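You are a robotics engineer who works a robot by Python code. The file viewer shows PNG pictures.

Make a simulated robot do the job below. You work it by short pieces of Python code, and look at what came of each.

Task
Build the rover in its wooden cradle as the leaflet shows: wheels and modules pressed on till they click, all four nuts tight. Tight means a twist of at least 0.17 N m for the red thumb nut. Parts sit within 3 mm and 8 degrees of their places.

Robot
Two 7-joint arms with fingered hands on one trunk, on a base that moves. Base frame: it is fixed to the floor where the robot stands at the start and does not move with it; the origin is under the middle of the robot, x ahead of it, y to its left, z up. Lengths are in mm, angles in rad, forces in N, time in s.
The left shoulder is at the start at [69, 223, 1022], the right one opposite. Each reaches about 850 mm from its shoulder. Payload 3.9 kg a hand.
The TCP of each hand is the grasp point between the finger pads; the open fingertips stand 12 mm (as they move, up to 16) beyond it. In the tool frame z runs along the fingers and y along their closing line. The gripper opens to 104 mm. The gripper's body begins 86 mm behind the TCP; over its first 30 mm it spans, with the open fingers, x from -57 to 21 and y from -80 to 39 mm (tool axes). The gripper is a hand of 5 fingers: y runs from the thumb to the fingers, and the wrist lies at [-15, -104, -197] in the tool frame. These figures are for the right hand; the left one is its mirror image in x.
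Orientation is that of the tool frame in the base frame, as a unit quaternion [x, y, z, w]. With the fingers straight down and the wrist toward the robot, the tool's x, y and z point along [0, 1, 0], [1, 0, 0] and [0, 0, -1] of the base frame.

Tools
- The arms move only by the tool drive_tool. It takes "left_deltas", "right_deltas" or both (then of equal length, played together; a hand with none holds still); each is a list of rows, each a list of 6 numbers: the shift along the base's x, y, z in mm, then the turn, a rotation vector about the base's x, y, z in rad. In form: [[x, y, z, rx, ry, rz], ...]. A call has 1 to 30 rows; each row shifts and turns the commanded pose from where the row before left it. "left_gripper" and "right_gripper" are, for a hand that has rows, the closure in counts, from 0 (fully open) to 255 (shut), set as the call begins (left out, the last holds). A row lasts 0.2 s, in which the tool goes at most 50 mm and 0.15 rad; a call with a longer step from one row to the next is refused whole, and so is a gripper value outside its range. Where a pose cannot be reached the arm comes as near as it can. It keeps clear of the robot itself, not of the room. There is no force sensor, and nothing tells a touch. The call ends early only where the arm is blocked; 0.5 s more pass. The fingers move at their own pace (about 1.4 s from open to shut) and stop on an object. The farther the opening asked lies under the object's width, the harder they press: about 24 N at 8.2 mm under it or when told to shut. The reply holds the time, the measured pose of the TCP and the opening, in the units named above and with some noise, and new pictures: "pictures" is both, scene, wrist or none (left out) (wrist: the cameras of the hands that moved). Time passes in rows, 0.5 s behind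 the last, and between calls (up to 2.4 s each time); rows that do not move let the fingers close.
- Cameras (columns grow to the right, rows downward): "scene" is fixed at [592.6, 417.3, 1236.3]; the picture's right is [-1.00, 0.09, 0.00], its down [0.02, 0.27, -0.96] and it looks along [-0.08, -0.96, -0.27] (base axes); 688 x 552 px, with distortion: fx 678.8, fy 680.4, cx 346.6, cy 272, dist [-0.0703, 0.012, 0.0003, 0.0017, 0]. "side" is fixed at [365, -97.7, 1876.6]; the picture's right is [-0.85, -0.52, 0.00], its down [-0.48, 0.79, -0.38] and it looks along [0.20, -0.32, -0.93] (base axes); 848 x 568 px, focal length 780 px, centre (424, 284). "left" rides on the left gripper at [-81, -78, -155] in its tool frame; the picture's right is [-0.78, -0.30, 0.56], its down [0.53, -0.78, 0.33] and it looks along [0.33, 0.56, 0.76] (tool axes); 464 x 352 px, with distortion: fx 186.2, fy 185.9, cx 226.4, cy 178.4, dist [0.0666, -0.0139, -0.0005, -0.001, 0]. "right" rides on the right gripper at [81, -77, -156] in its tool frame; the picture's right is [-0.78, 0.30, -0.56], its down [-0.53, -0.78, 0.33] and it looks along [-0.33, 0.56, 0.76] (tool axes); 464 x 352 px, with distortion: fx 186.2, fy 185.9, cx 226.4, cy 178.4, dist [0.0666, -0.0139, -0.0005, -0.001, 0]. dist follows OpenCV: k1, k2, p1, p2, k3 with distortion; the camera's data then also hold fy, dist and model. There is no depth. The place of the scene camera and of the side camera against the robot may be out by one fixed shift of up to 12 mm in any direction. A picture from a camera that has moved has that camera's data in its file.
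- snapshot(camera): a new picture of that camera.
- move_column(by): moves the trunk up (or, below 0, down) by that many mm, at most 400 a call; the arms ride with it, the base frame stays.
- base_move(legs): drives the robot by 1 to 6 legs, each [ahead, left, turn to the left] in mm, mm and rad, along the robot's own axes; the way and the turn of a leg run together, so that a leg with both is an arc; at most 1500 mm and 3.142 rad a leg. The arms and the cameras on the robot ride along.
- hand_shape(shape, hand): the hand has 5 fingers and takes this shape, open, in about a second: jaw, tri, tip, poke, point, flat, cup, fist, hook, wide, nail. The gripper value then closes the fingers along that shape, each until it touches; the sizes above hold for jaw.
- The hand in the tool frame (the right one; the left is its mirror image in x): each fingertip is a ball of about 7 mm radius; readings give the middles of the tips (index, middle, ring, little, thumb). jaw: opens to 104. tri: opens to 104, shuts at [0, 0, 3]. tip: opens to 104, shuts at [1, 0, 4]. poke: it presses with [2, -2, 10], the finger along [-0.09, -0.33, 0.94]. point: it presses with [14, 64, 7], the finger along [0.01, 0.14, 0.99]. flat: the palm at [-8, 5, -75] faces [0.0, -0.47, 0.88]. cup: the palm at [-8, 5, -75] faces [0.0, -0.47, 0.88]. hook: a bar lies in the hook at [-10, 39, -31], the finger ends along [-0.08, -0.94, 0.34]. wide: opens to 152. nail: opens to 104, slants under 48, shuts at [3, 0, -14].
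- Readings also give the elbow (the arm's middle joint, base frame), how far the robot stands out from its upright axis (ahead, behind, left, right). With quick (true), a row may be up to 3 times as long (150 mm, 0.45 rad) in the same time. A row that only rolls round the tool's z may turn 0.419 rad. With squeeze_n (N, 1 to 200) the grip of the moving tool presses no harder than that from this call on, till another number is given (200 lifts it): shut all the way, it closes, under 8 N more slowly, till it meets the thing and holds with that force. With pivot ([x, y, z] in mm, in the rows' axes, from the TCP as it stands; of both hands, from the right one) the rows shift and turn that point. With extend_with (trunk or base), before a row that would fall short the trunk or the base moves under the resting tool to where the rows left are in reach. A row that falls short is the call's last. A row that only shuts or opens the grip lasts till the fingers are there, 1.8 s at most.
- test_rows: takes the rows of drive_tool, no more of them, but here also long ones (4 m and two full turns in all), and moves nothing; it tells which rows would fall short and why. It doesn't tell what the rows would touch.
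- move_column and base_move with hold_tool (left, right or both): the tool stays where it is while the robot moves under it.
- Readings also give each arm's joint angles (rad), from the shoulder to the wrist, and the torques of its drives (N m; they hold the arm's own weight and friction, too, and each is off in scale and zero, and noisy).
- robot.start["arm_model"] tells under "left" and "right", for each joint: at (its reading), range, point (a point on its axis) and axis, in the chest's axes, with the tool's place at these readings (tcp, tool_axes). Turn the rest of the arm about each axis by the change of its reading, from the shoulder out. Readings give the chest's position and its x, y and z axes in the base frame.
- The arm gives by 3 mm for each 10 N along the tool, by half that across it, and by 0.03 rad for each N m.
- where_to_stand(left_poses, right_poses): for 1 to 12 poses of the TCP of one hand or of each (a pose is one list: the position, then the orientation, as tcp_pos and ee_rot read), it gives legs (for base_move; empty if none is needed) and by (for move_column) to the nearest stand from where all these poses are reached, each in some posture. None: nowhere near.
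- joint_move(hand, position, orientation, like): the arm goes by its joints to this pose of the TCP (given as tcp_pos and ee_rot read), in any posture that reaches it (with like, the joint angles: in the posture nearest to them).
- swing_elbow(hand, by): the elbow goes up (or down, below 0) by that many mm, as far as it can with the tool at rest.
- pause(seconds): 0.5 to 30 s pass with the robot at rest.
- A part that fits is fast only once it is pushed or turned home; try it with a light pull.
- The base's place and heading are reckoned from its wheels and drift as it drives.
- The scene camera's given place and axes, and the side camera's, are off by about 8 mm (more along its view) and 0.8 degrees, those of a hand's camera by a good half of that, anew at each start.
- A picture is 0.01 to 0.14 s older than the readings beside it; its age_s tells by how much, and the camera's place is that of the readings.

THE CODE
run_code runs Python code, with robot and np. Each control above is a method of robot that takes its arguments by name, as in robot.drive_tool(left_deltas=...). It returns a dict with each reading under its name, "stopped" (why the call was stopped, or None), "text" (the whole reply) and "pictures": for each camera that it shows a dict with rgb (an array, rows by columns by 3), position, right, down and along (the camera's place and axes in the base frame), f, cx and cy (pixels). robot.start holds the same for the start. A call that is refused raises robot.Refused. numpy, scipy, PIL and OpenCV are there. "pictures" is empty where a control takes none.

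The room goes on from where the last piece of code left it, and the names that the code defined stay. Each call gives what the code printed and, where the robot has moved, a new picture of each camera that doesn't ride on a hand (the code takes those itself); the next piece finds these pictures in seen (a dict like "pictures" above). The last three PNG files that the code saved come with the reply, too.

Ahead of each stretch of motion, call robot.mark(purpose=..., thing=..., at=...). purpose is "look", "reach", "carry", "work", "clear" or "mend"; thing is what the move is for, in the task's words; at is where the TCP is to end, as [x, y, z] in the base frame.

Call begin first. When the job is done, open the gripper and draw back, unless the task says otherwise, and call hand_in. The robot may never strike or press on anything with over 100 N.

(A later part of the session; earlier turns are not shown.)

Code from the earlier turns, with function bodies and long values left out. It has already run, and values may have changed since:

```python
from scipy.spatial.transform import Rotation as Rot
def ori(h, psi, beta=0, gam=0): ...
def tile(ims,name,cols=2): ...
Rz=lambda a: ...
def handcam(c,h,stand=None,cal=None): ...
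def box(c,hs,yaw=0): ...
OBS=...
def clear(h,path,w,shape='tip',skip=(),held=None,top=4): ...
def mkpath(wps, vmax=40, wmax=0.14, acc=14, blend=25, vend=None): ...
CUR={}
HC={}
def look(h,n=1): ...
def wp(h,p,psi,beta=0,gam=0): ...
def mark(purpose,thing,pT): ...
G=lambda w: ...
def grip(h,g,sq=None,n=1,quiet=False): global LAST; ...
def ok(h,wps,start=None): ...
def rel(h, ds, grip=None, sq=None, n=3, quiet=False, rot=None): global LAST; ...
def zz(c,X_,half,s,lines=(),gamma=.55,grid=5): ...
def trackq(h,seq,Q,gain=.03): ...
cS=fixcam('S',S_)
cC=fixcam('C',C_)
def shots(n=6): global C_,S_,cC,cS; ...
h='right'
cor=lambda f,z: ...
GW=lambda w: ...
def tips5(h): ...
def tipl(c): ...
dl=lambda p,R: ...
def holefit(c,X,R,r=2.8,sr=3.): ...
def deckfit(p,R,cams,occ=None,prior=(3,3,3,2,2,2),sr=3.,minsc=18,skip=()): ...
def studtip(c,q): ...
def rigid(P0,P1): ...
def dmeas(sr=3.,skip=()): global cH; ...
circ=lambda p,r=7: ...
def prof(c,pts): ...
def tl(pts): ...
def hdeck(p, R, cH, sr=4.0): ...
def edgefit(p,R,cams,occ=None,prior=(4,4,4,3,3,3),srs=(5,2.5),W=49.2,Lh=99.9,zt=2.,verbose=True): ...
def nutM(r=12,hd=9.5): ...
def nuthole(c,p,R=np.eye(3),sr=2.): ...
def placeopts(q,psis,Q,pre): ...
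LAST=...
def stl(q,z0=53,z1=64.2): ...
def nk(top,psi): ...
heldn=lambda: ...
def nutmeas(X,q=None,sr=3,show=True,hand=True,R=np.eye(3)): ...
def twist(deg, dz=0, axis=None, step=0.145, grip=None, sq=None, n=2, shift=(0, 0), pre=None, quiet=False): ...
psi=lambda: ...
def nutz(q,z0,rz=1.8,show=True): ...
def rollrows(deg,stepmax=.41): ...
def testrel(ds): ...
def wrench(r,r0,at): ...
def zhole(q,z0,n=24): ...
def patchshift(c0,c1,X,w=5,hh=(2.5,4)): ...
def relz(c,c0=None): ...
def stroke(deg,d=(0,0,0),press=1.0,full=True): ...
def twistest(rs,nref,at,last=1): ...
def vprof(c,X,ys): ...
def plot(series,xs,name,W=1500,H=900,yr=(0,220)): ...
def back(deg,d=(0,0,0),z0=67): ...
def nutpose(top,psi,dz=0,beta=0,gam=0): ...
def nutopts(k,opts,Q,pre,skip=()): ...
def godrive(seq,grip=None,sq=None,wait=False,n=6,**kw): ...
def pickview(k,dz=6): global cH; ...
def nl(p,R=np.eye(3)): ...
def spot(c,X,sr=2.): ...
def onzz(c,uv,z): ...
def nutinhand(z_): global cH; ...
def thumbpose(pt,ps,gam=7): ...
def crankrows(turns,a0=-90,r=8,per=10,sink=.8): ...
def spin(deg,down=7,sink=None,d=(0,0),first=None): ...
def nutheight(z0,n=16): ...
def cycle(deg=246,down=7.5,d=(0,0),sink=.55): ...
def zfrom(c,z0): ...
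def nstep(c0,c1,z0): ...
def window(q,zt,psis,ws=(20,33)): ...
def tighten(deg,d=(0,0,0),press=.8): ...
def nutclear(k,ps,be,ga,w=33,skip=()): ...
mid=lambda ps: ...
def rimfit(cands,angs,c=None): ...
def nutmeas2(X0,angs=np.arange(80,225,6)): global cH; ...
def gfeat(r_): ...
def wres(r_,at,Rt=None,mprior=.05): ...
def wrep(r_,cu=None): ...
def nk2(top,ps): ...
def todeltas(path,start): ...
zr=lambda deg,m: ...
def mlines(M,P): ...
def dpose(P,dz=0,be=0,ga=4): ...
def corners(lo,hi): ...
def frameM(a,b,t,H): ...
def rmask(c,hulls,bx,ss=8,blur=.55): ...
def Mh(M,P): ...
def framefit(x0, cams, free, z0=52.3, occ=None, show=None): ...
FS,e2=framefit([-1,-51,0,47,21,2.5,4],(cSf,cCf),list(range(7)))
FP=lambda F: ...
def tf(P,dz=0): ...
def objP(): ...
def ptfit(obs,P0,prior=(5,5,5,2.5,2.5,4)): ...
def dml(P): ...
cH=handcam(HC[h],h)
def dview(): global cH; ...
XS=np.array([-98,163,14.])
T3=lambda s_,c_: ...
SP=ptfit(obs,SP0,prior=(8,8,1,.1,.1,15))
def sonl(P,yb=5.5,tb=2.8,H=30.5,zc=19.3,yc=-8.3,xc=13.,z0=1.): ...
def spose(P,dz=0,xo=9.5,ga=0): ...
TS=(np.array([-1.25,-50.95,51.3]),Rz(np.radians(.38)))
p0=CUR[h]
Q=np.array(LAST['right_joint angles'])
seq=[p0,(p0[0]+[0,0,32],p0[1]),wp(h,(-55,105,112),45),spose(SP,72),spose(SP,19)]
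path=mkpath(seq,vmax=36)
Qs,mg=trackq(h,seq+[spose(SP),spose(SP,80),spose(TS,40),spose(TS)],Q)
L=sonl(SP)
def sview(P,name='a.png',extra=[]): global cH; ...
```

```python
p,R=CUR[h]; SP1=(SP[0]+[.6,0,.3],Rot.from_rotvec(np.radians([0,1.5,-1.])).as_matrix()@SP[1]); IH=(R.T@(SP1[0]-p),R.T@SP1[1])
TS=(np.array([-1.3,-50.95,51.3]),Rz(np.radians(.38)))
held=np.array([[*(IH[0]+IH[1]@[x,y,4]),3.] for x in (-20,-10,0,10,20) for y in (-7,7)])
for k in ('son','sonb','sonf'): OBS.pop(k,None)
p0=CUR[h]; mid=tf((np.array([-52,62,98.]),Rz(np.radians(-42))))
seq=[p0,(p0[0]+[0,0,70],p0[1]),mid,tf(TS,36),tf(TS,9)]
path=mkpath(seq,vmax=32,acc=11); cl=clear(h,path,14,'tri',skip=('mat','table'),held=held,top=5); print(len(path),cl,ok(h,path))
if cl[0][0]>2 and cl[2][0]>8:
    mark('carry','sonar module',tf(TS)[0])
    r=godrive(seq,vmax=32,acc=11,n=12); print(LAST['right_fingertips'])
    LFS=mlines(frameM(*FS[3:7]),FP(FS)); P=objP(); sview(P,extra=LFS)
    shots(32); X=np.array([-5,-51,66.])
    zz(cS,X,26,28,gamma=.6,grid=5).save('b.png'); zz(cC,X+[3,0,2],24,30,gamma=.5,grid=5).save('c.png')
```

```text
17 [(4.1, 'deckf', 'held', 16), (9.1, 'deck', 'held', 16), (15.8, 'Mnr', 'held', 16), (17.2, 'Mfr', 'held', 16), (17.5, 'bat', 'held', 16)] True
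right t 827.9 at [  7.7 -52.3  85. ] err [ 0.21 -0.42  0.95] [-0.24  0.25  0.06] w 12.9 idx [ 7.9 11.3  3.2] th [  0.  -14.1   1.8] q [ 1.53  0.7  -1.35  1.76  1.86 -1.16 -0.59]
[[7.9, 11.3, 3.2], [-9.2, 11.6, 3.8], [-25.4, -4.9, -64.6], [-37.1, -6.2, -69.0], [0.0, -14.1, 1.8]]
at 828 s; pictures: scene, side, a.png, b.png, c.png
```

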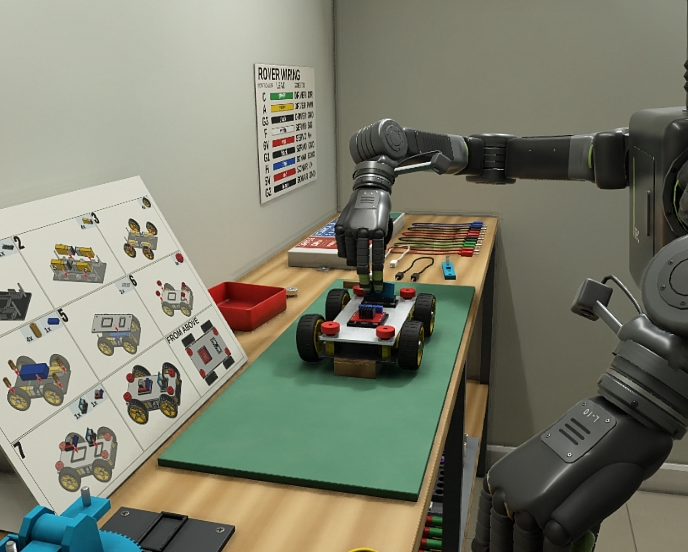

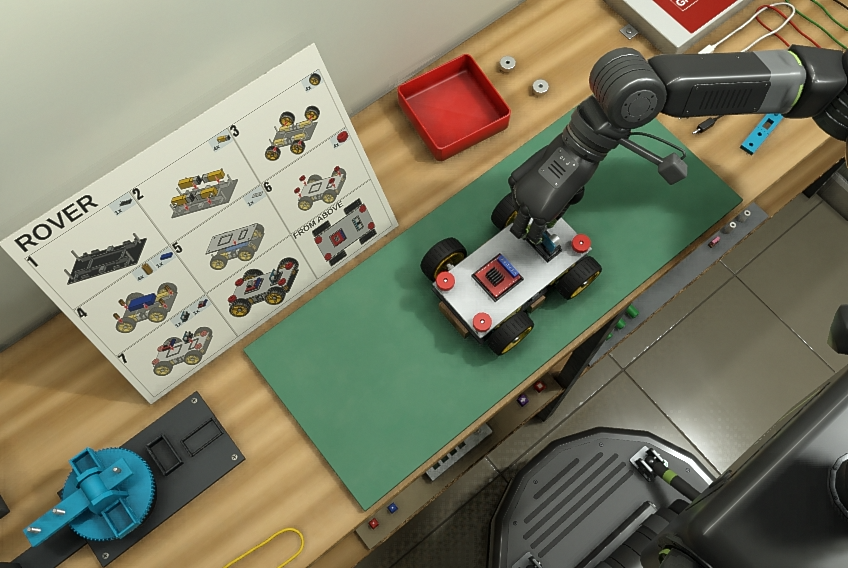

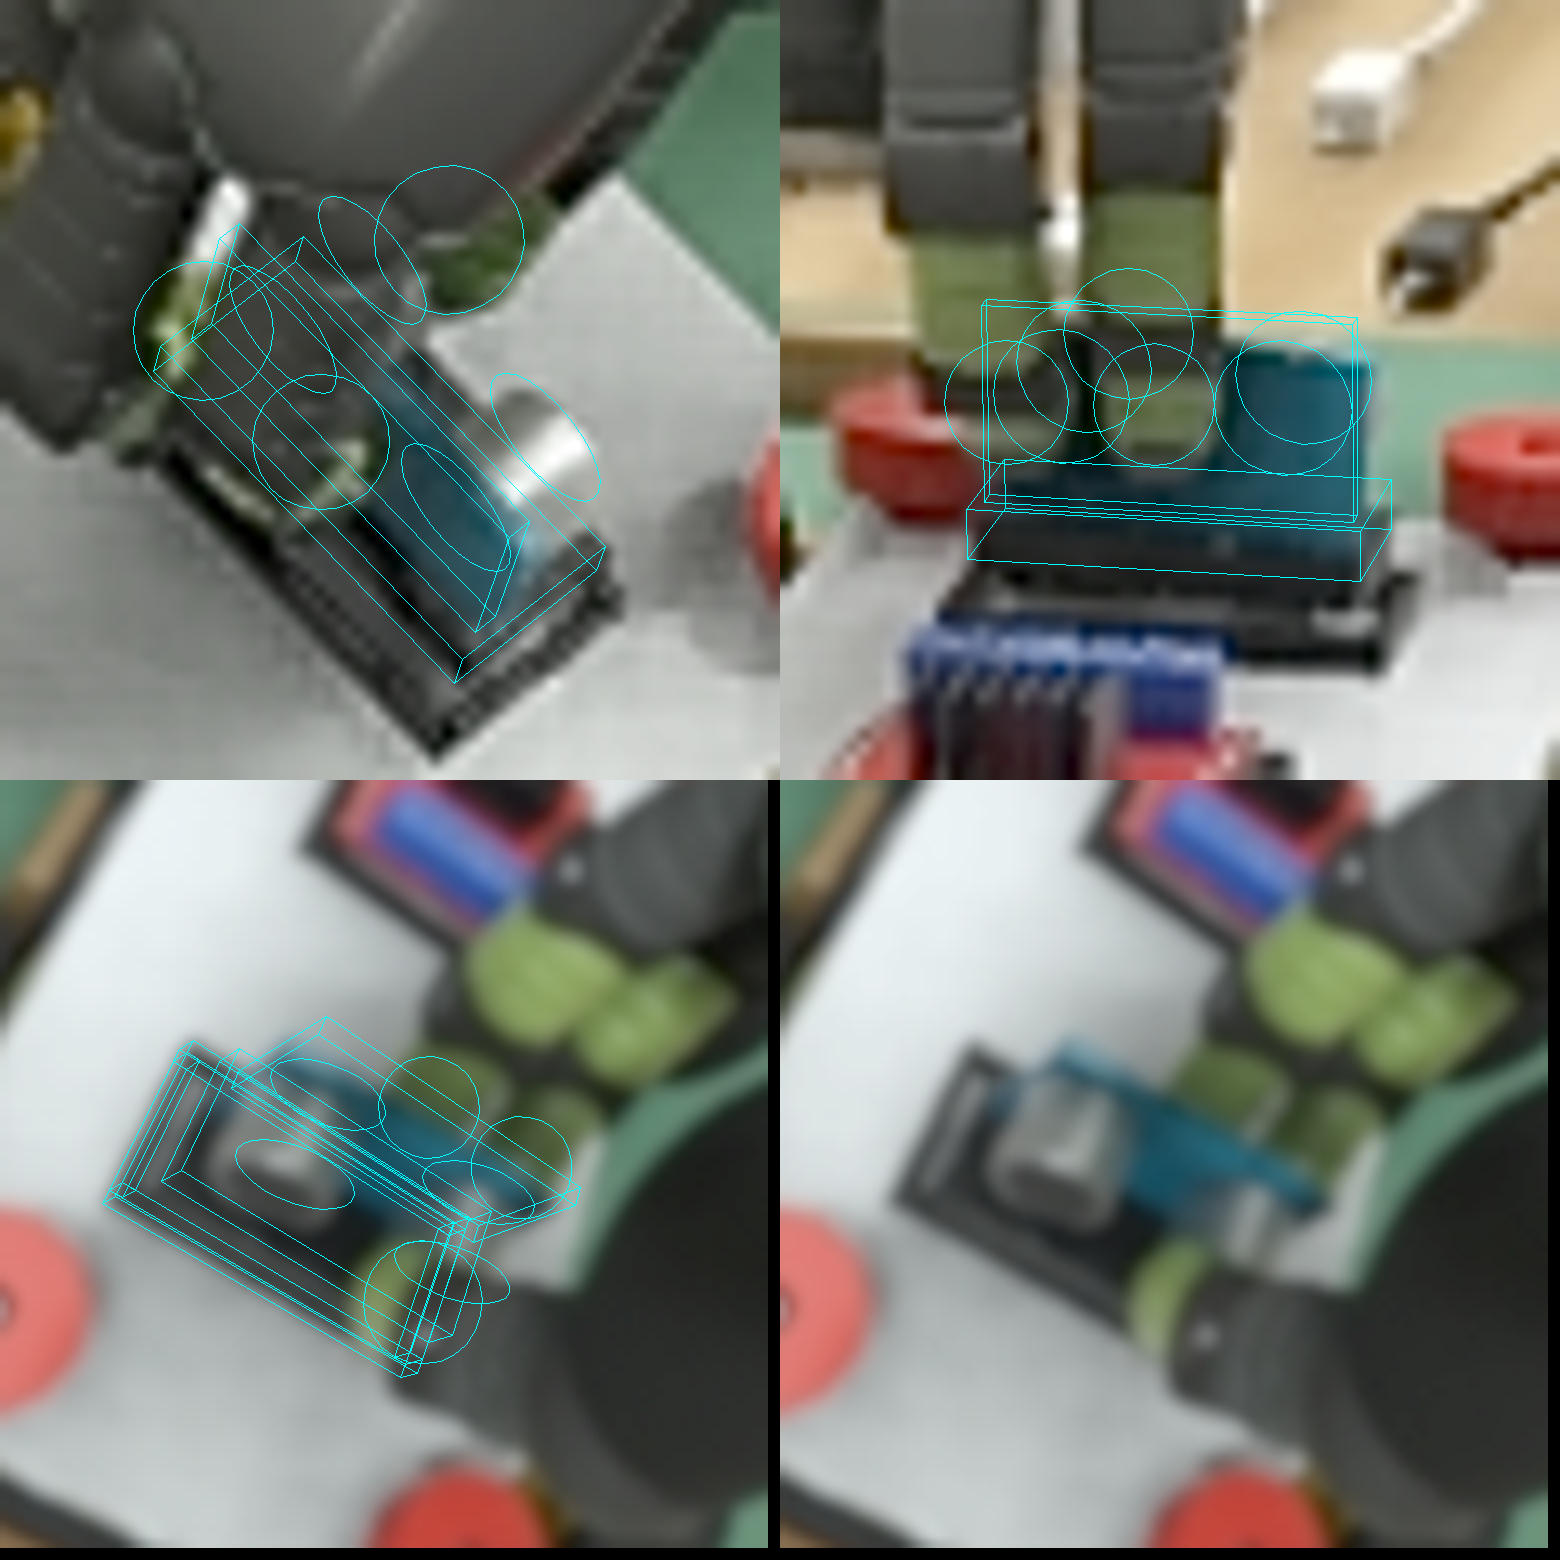

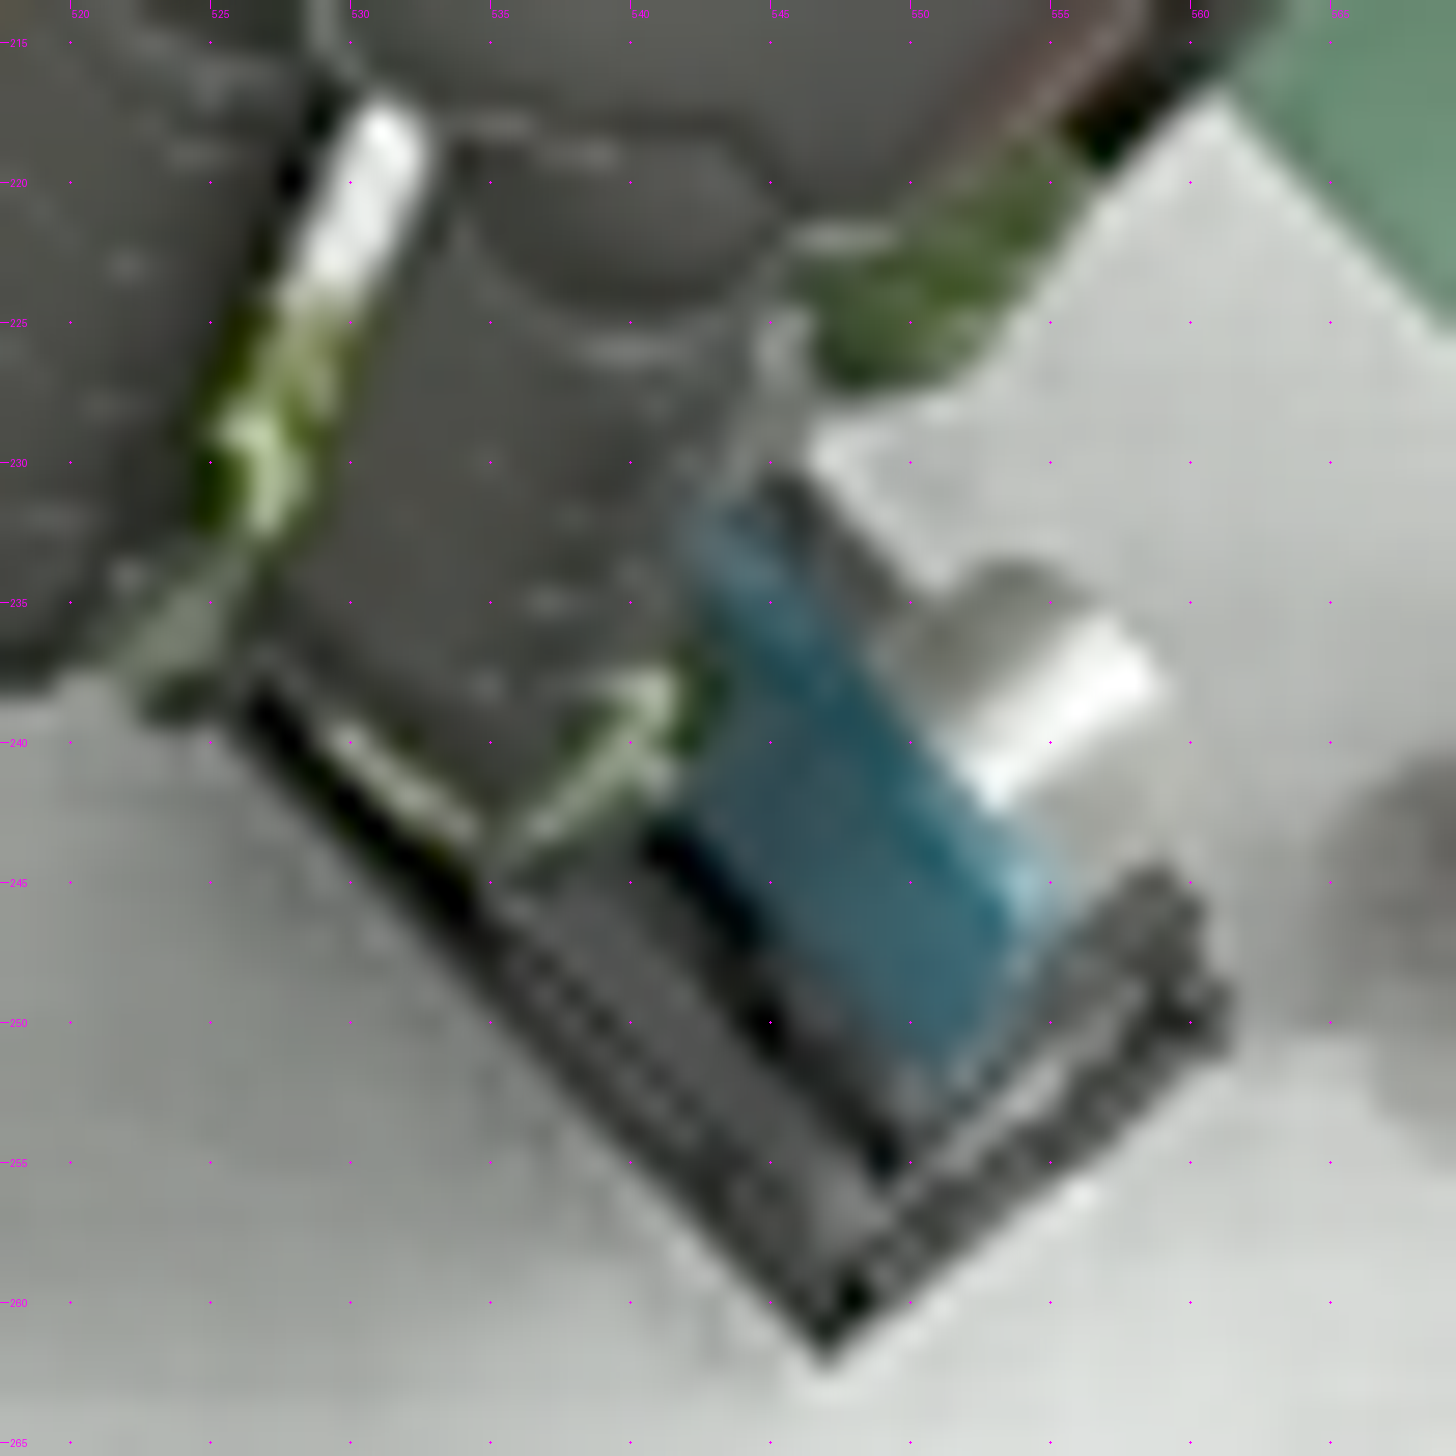

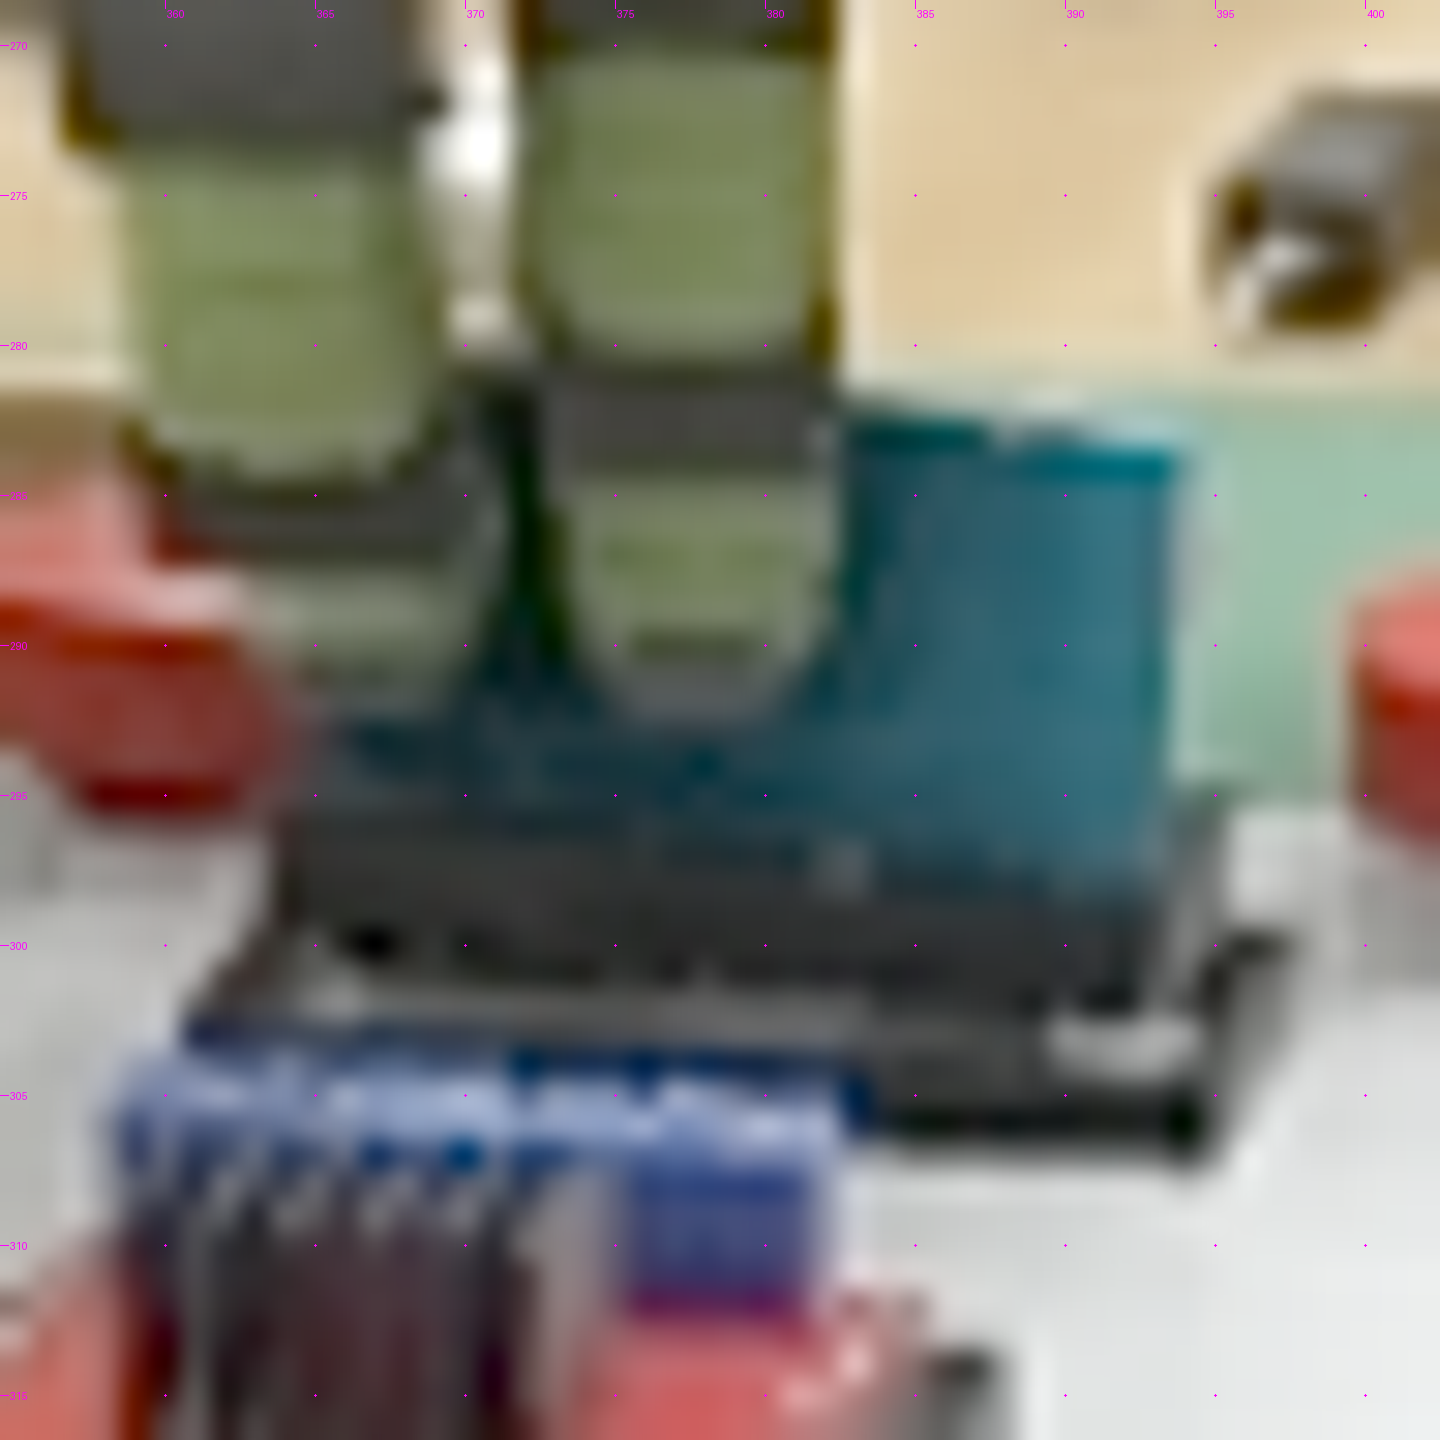

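```python
obs=[(cS,(-23,10,1),(549.0,255.8)),(cS,(-23,-10,7),(560.4,246.4)),(cS,(-21.6,5.5,30.5),(554.5,245.3)),(cS,(-21.6,6.9,7),(550.9,253.1)),
     (cC,(-21.6,6.9,30.5),(393.8,283.8)),(cC,(-21.6,6.9,7),(393.2,298.7)),(cC,(-23,10,1),(393.3,302.4)),(cC,(23,10,1),(363.6,299.5)),(cC,(-23,-10,7),(395.5,294.8)),(cC,(-5,6.9,30.5),(382.9,282.6))]
Pm=ptfit(obs,P,prior=(6,6,8,8,8,6))
look(h,24); cH=handcam(HC[h],h); X=np.array([-3,-51,68.]); L=sonl(Pm)
tile([zz(cS,X,26,15,lines=L,gamma=.6,grid=0),zz(cC,X,24,16,lines=L,gamma=.5,grid=0),zz(cH,X,35,11,lines=L+LFS,gamma=.55,grid=0),zz(cH,X,35,11,gamma=.55,grid=0)],'a.png')
zz(cH,X,33,22,gamma=.5,grid=5).save('b.png')
```

```text
[ -0.93 -53.51  57.77] [-1.48 -3.15  0.99] [[0.0, 0.7], [0.3, -0.3], [0.1, 0.6], [-0.1, -0.2], [-0.0, -0.3], [-0.2, -0.2], [0.0, 0.6], [-0.5, 0.2], [0.3, 0.2], [-0.1, -0.3]] sd [0.35 0.87 0.45 1.36 0.79 1.62]
at 828 s; pictures: a.png, b.png
```

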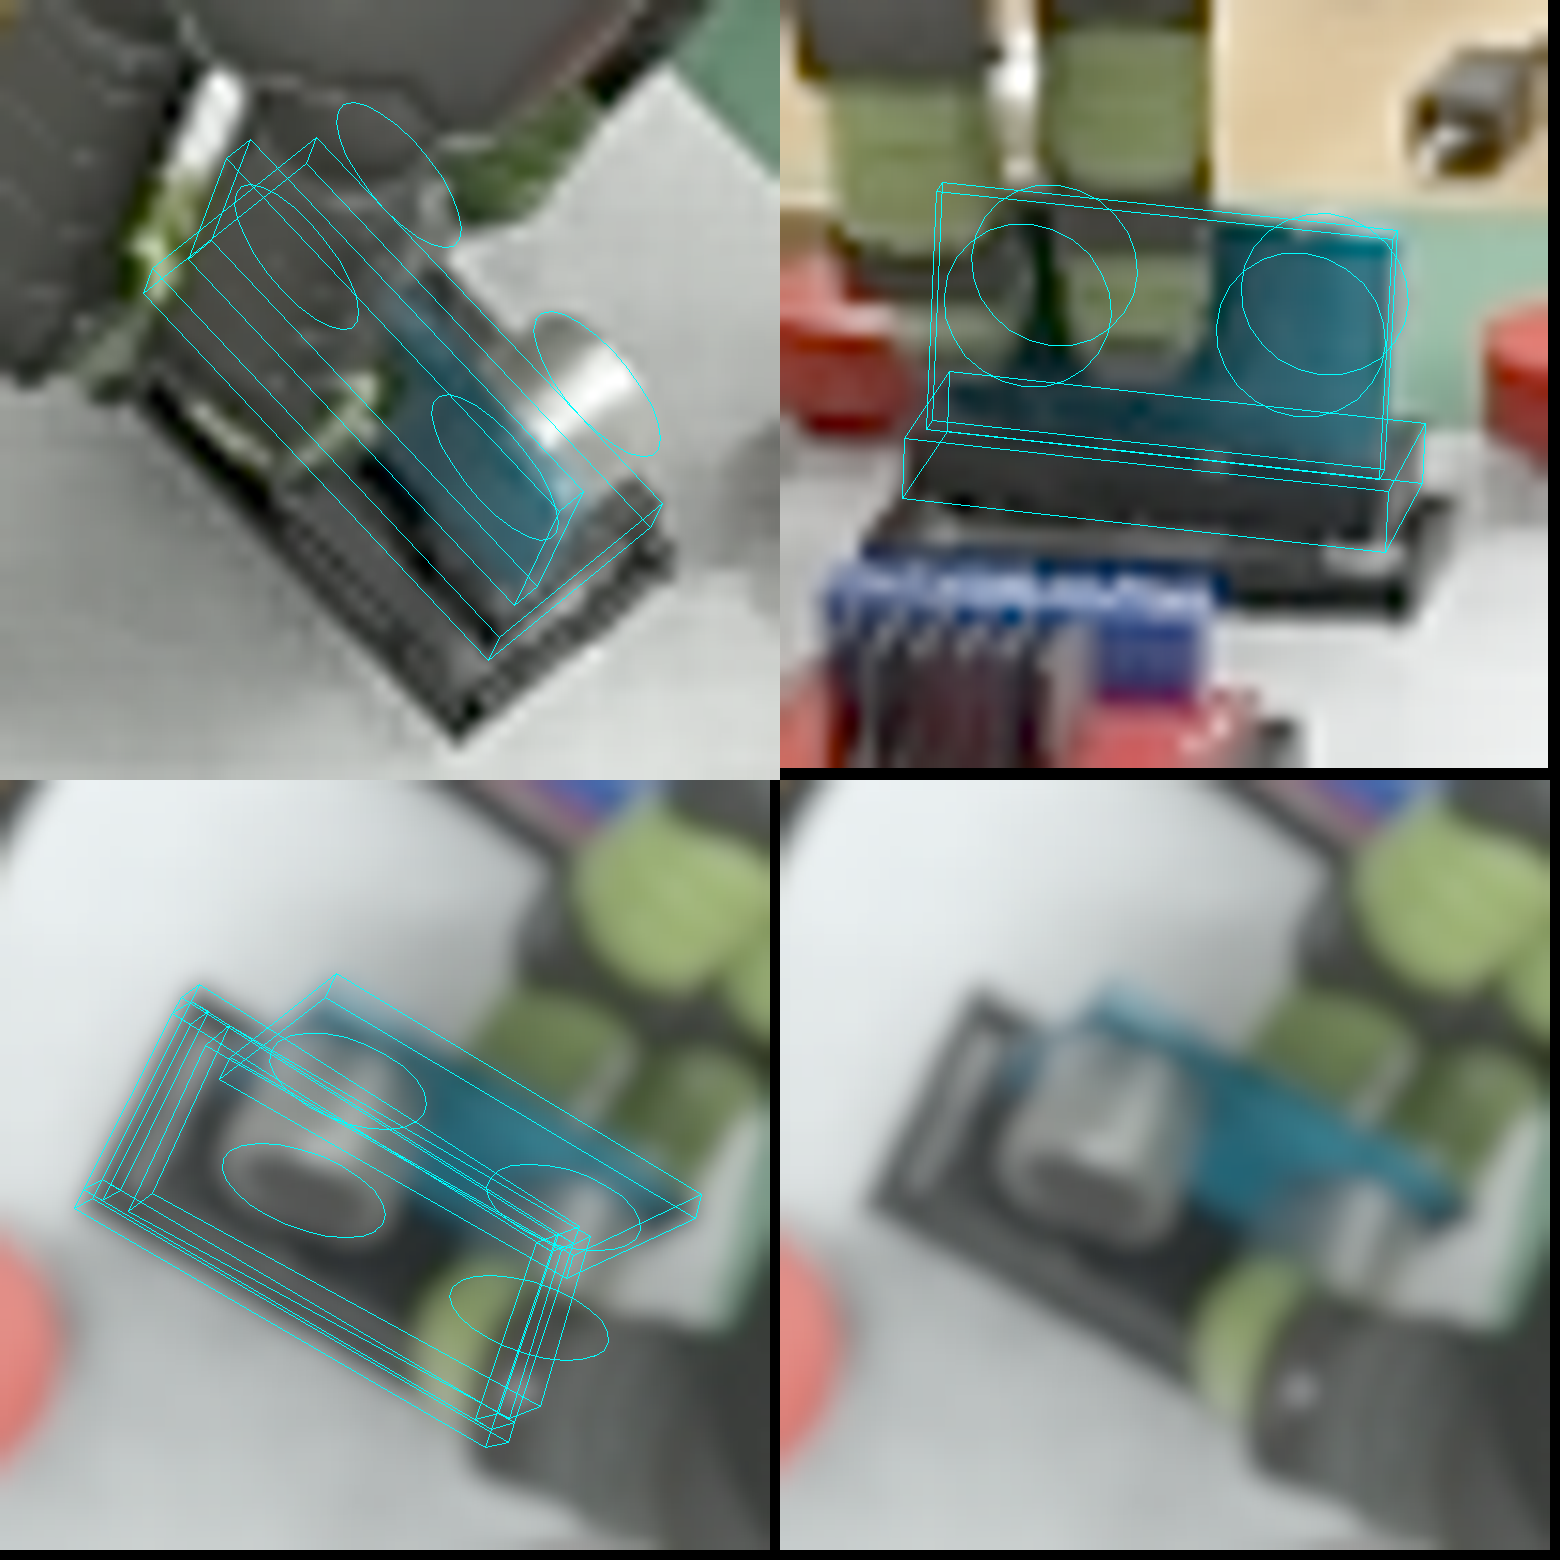

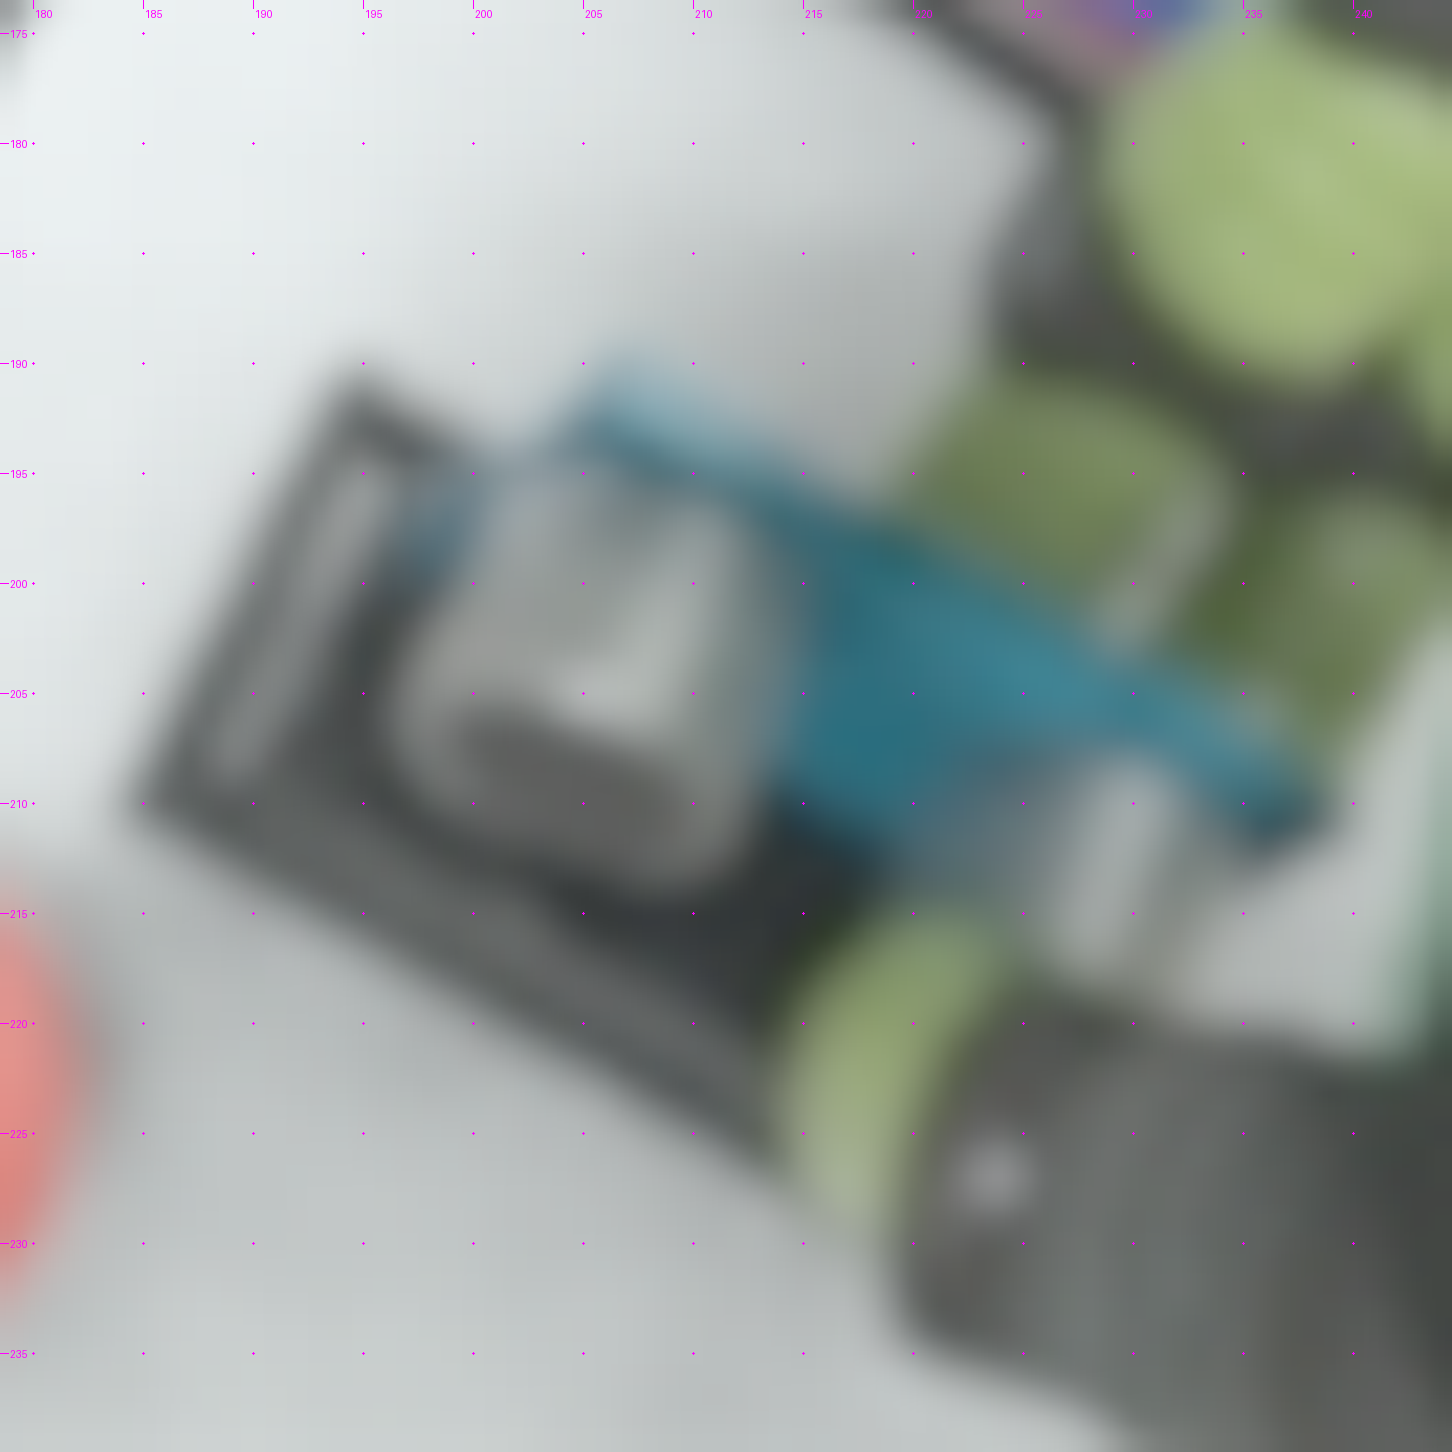

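```python
obs2=obs+[(cH,(-21.6,5.5,30.5),(207.0,190.9)),(cH,(21.6,5.5,30.5),(238.6,210.2)),(cH,(-13,-8.3,19.3),(204.7,208.8))]
Pm=ptfit(obs2,P,prior=(6,6,8,8,8,6))
print([ (Pm[0]+Pm[1]@[x,y,1]).round(1) for x in (-23,23) for y in (-10,10)])
print('frame inner',[(FP(FS)[0]+FP(FS)[1]@[x*FS[3]/2,y*FS[4]/2,FS[6]]).round(1) for x in (-1,1) for y in (-1,1)])
wrep(LAST); print('in hand',Pm[1].T@(CUR[h][0]+CUR[h][1]@np.array(LAST['right_fingertips'][4])-Pm[0]),Pm[1].T@(CUR[h][0]+CUR[h][1]@np.array(LAST['right_fingertips'][0])-Pm[0]))
L=sonl(Pm); tile([zz(cS,X,26,15,lines=L,gamma=.6,grid=0),zz(cC,X,24,16,lines=L,gamma=.5,grid=0),zz(cH,X,35,11,lines=L,gamma=.55,grid=0),zz(cH,X,35,11,gamma=.55,grid=0)],'a.png')
```

```text
[ -0.98 -53.17  57.61] [-0.96 -2.5   1.54] [[0.1, 0.8], [0.2, -0.4], [0.1, 0.4], [-0.1, -0.2], [-0.1, -0.5], [-0.2, -0.3], [0.1, 0.6], [-0.5, 0.5], [0.3, 0.2], [-0.3, -0.3], [-0.2, -0.5], [1.4, 0.0], [-0.4, 0.2]] sd [0.31 0.59 0.39 1.23 0.78 0.79]
[array([-23.7, -63.8,  57.8]), array([-24.3, -43.8,  57.4]), array([ 22.2, -62.5,  59.8]), array([ 21.7, -42.5,  59.4])]
frame inner [array([-25.1, -62. ,  56.7]), array([-25.3, -40.2,  56.7]), array([ 22.6, -61.7,  56.7]), array([ 22.4, -39.8,  56.7])]
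   model: Ftool [ 0.1 -0.5  0.4] twist -0.087 chi2 7.3
in hand [  9.79 -13.83  24.59] [ 1.93 11.62 24.58]
at 828 s; pictures: a.png
```

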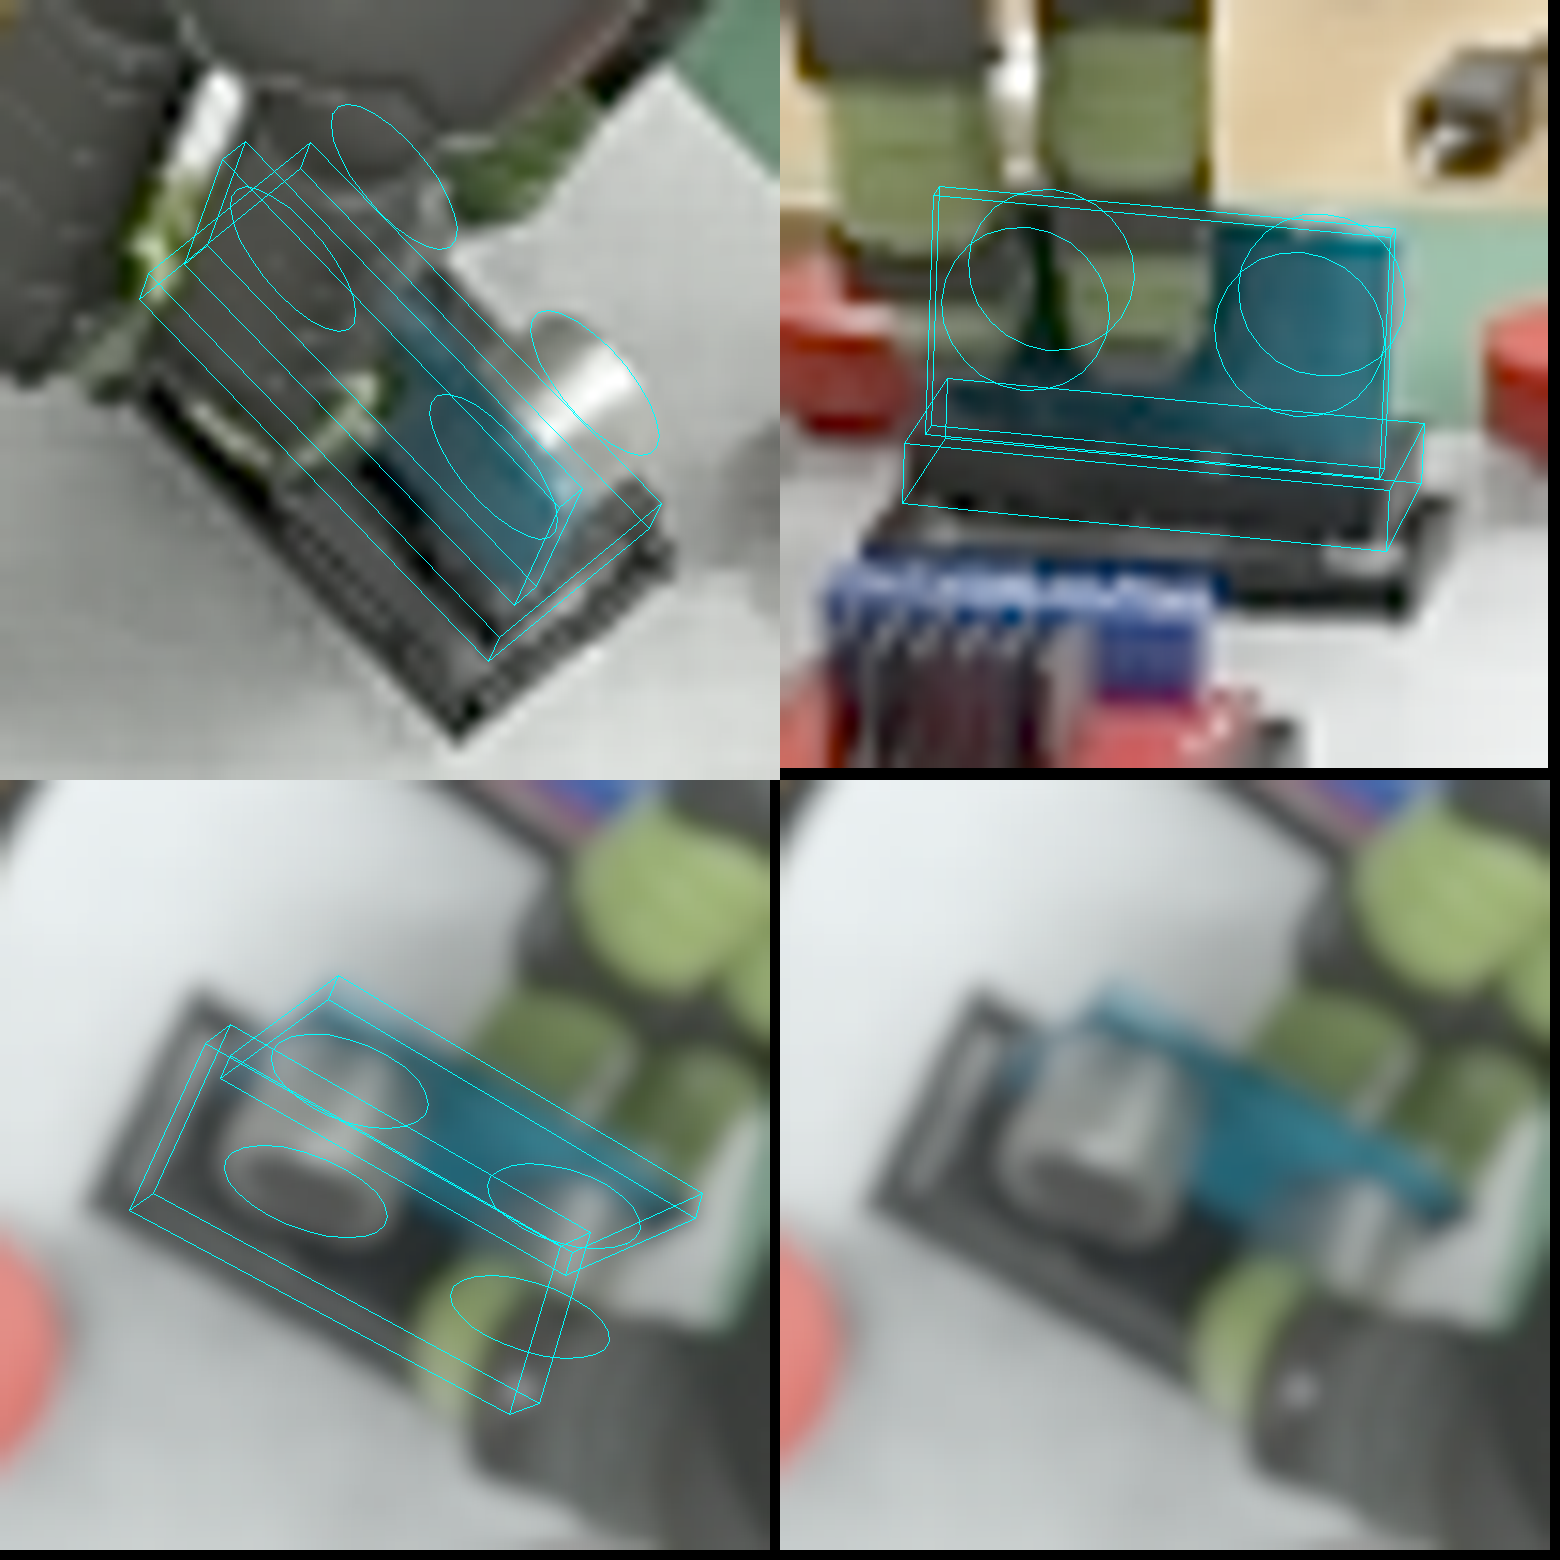

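```python
def corr(Pm,Pt):
    dR=Pt[1]@Pm[1].T; p=CUR[h][0]; pn=Pt[0]+dR@(p-Pm[0]); return (*(pn-p),*np.degrees(Rot.from_matrix(dR).as_rotvec()))
Pt=(np.array([-1.3,-50.85,57.3]),Rz(np.radians(.5))); d=corr(Pm,Pt); print(np.round(d,2))
cSa,cCa,cHa,Pa=cS,cC,cH,Pm
r=rel(h,[d],n=24); wrep(LAST); shots(32); cH=handcam(HC[h],h)
L=sonl(Pt); tile([zz(cS,X,26,15,lines=L,gamma=.6,grid=0),zz(cC,X,24,16,lines=L,gamma=.5,grid=0),zz(cH,X,35,11,lines=L+LFS,gamma=.55,grid=0),zz(cH,X,35,11,gamma=.55,grid=0)],'a.png')
X1=np.array([-5,-51,66.]); zz(cS,X1,26,28,gamma=.6,grid=5).save('b.png'); zz(cC,X1+[3,0,2],24,30,gamma=.5,grid=5).save('c.png')
```

```text
[ 0.88  1.7  -0.71  0.95  2.51 -1.04]
right t 828.4 at [  8.1 -49.5  83.4] err [-0.32  0.69  0.13] [-0.43  0.12 -0.02] w 12.8 idx [ 7.9 11.3  3.2] th [ -0.6 -12.5   1.6] q [ 1.52  0.69 -1.34  1.73  1.88 -1.16 -0.58]
   model: Ftool [0.3 0.2 0.7] twist 0.017 chi2 4.9
at 828 s; pictures: scene, side, a.png, b.png, c.png
```

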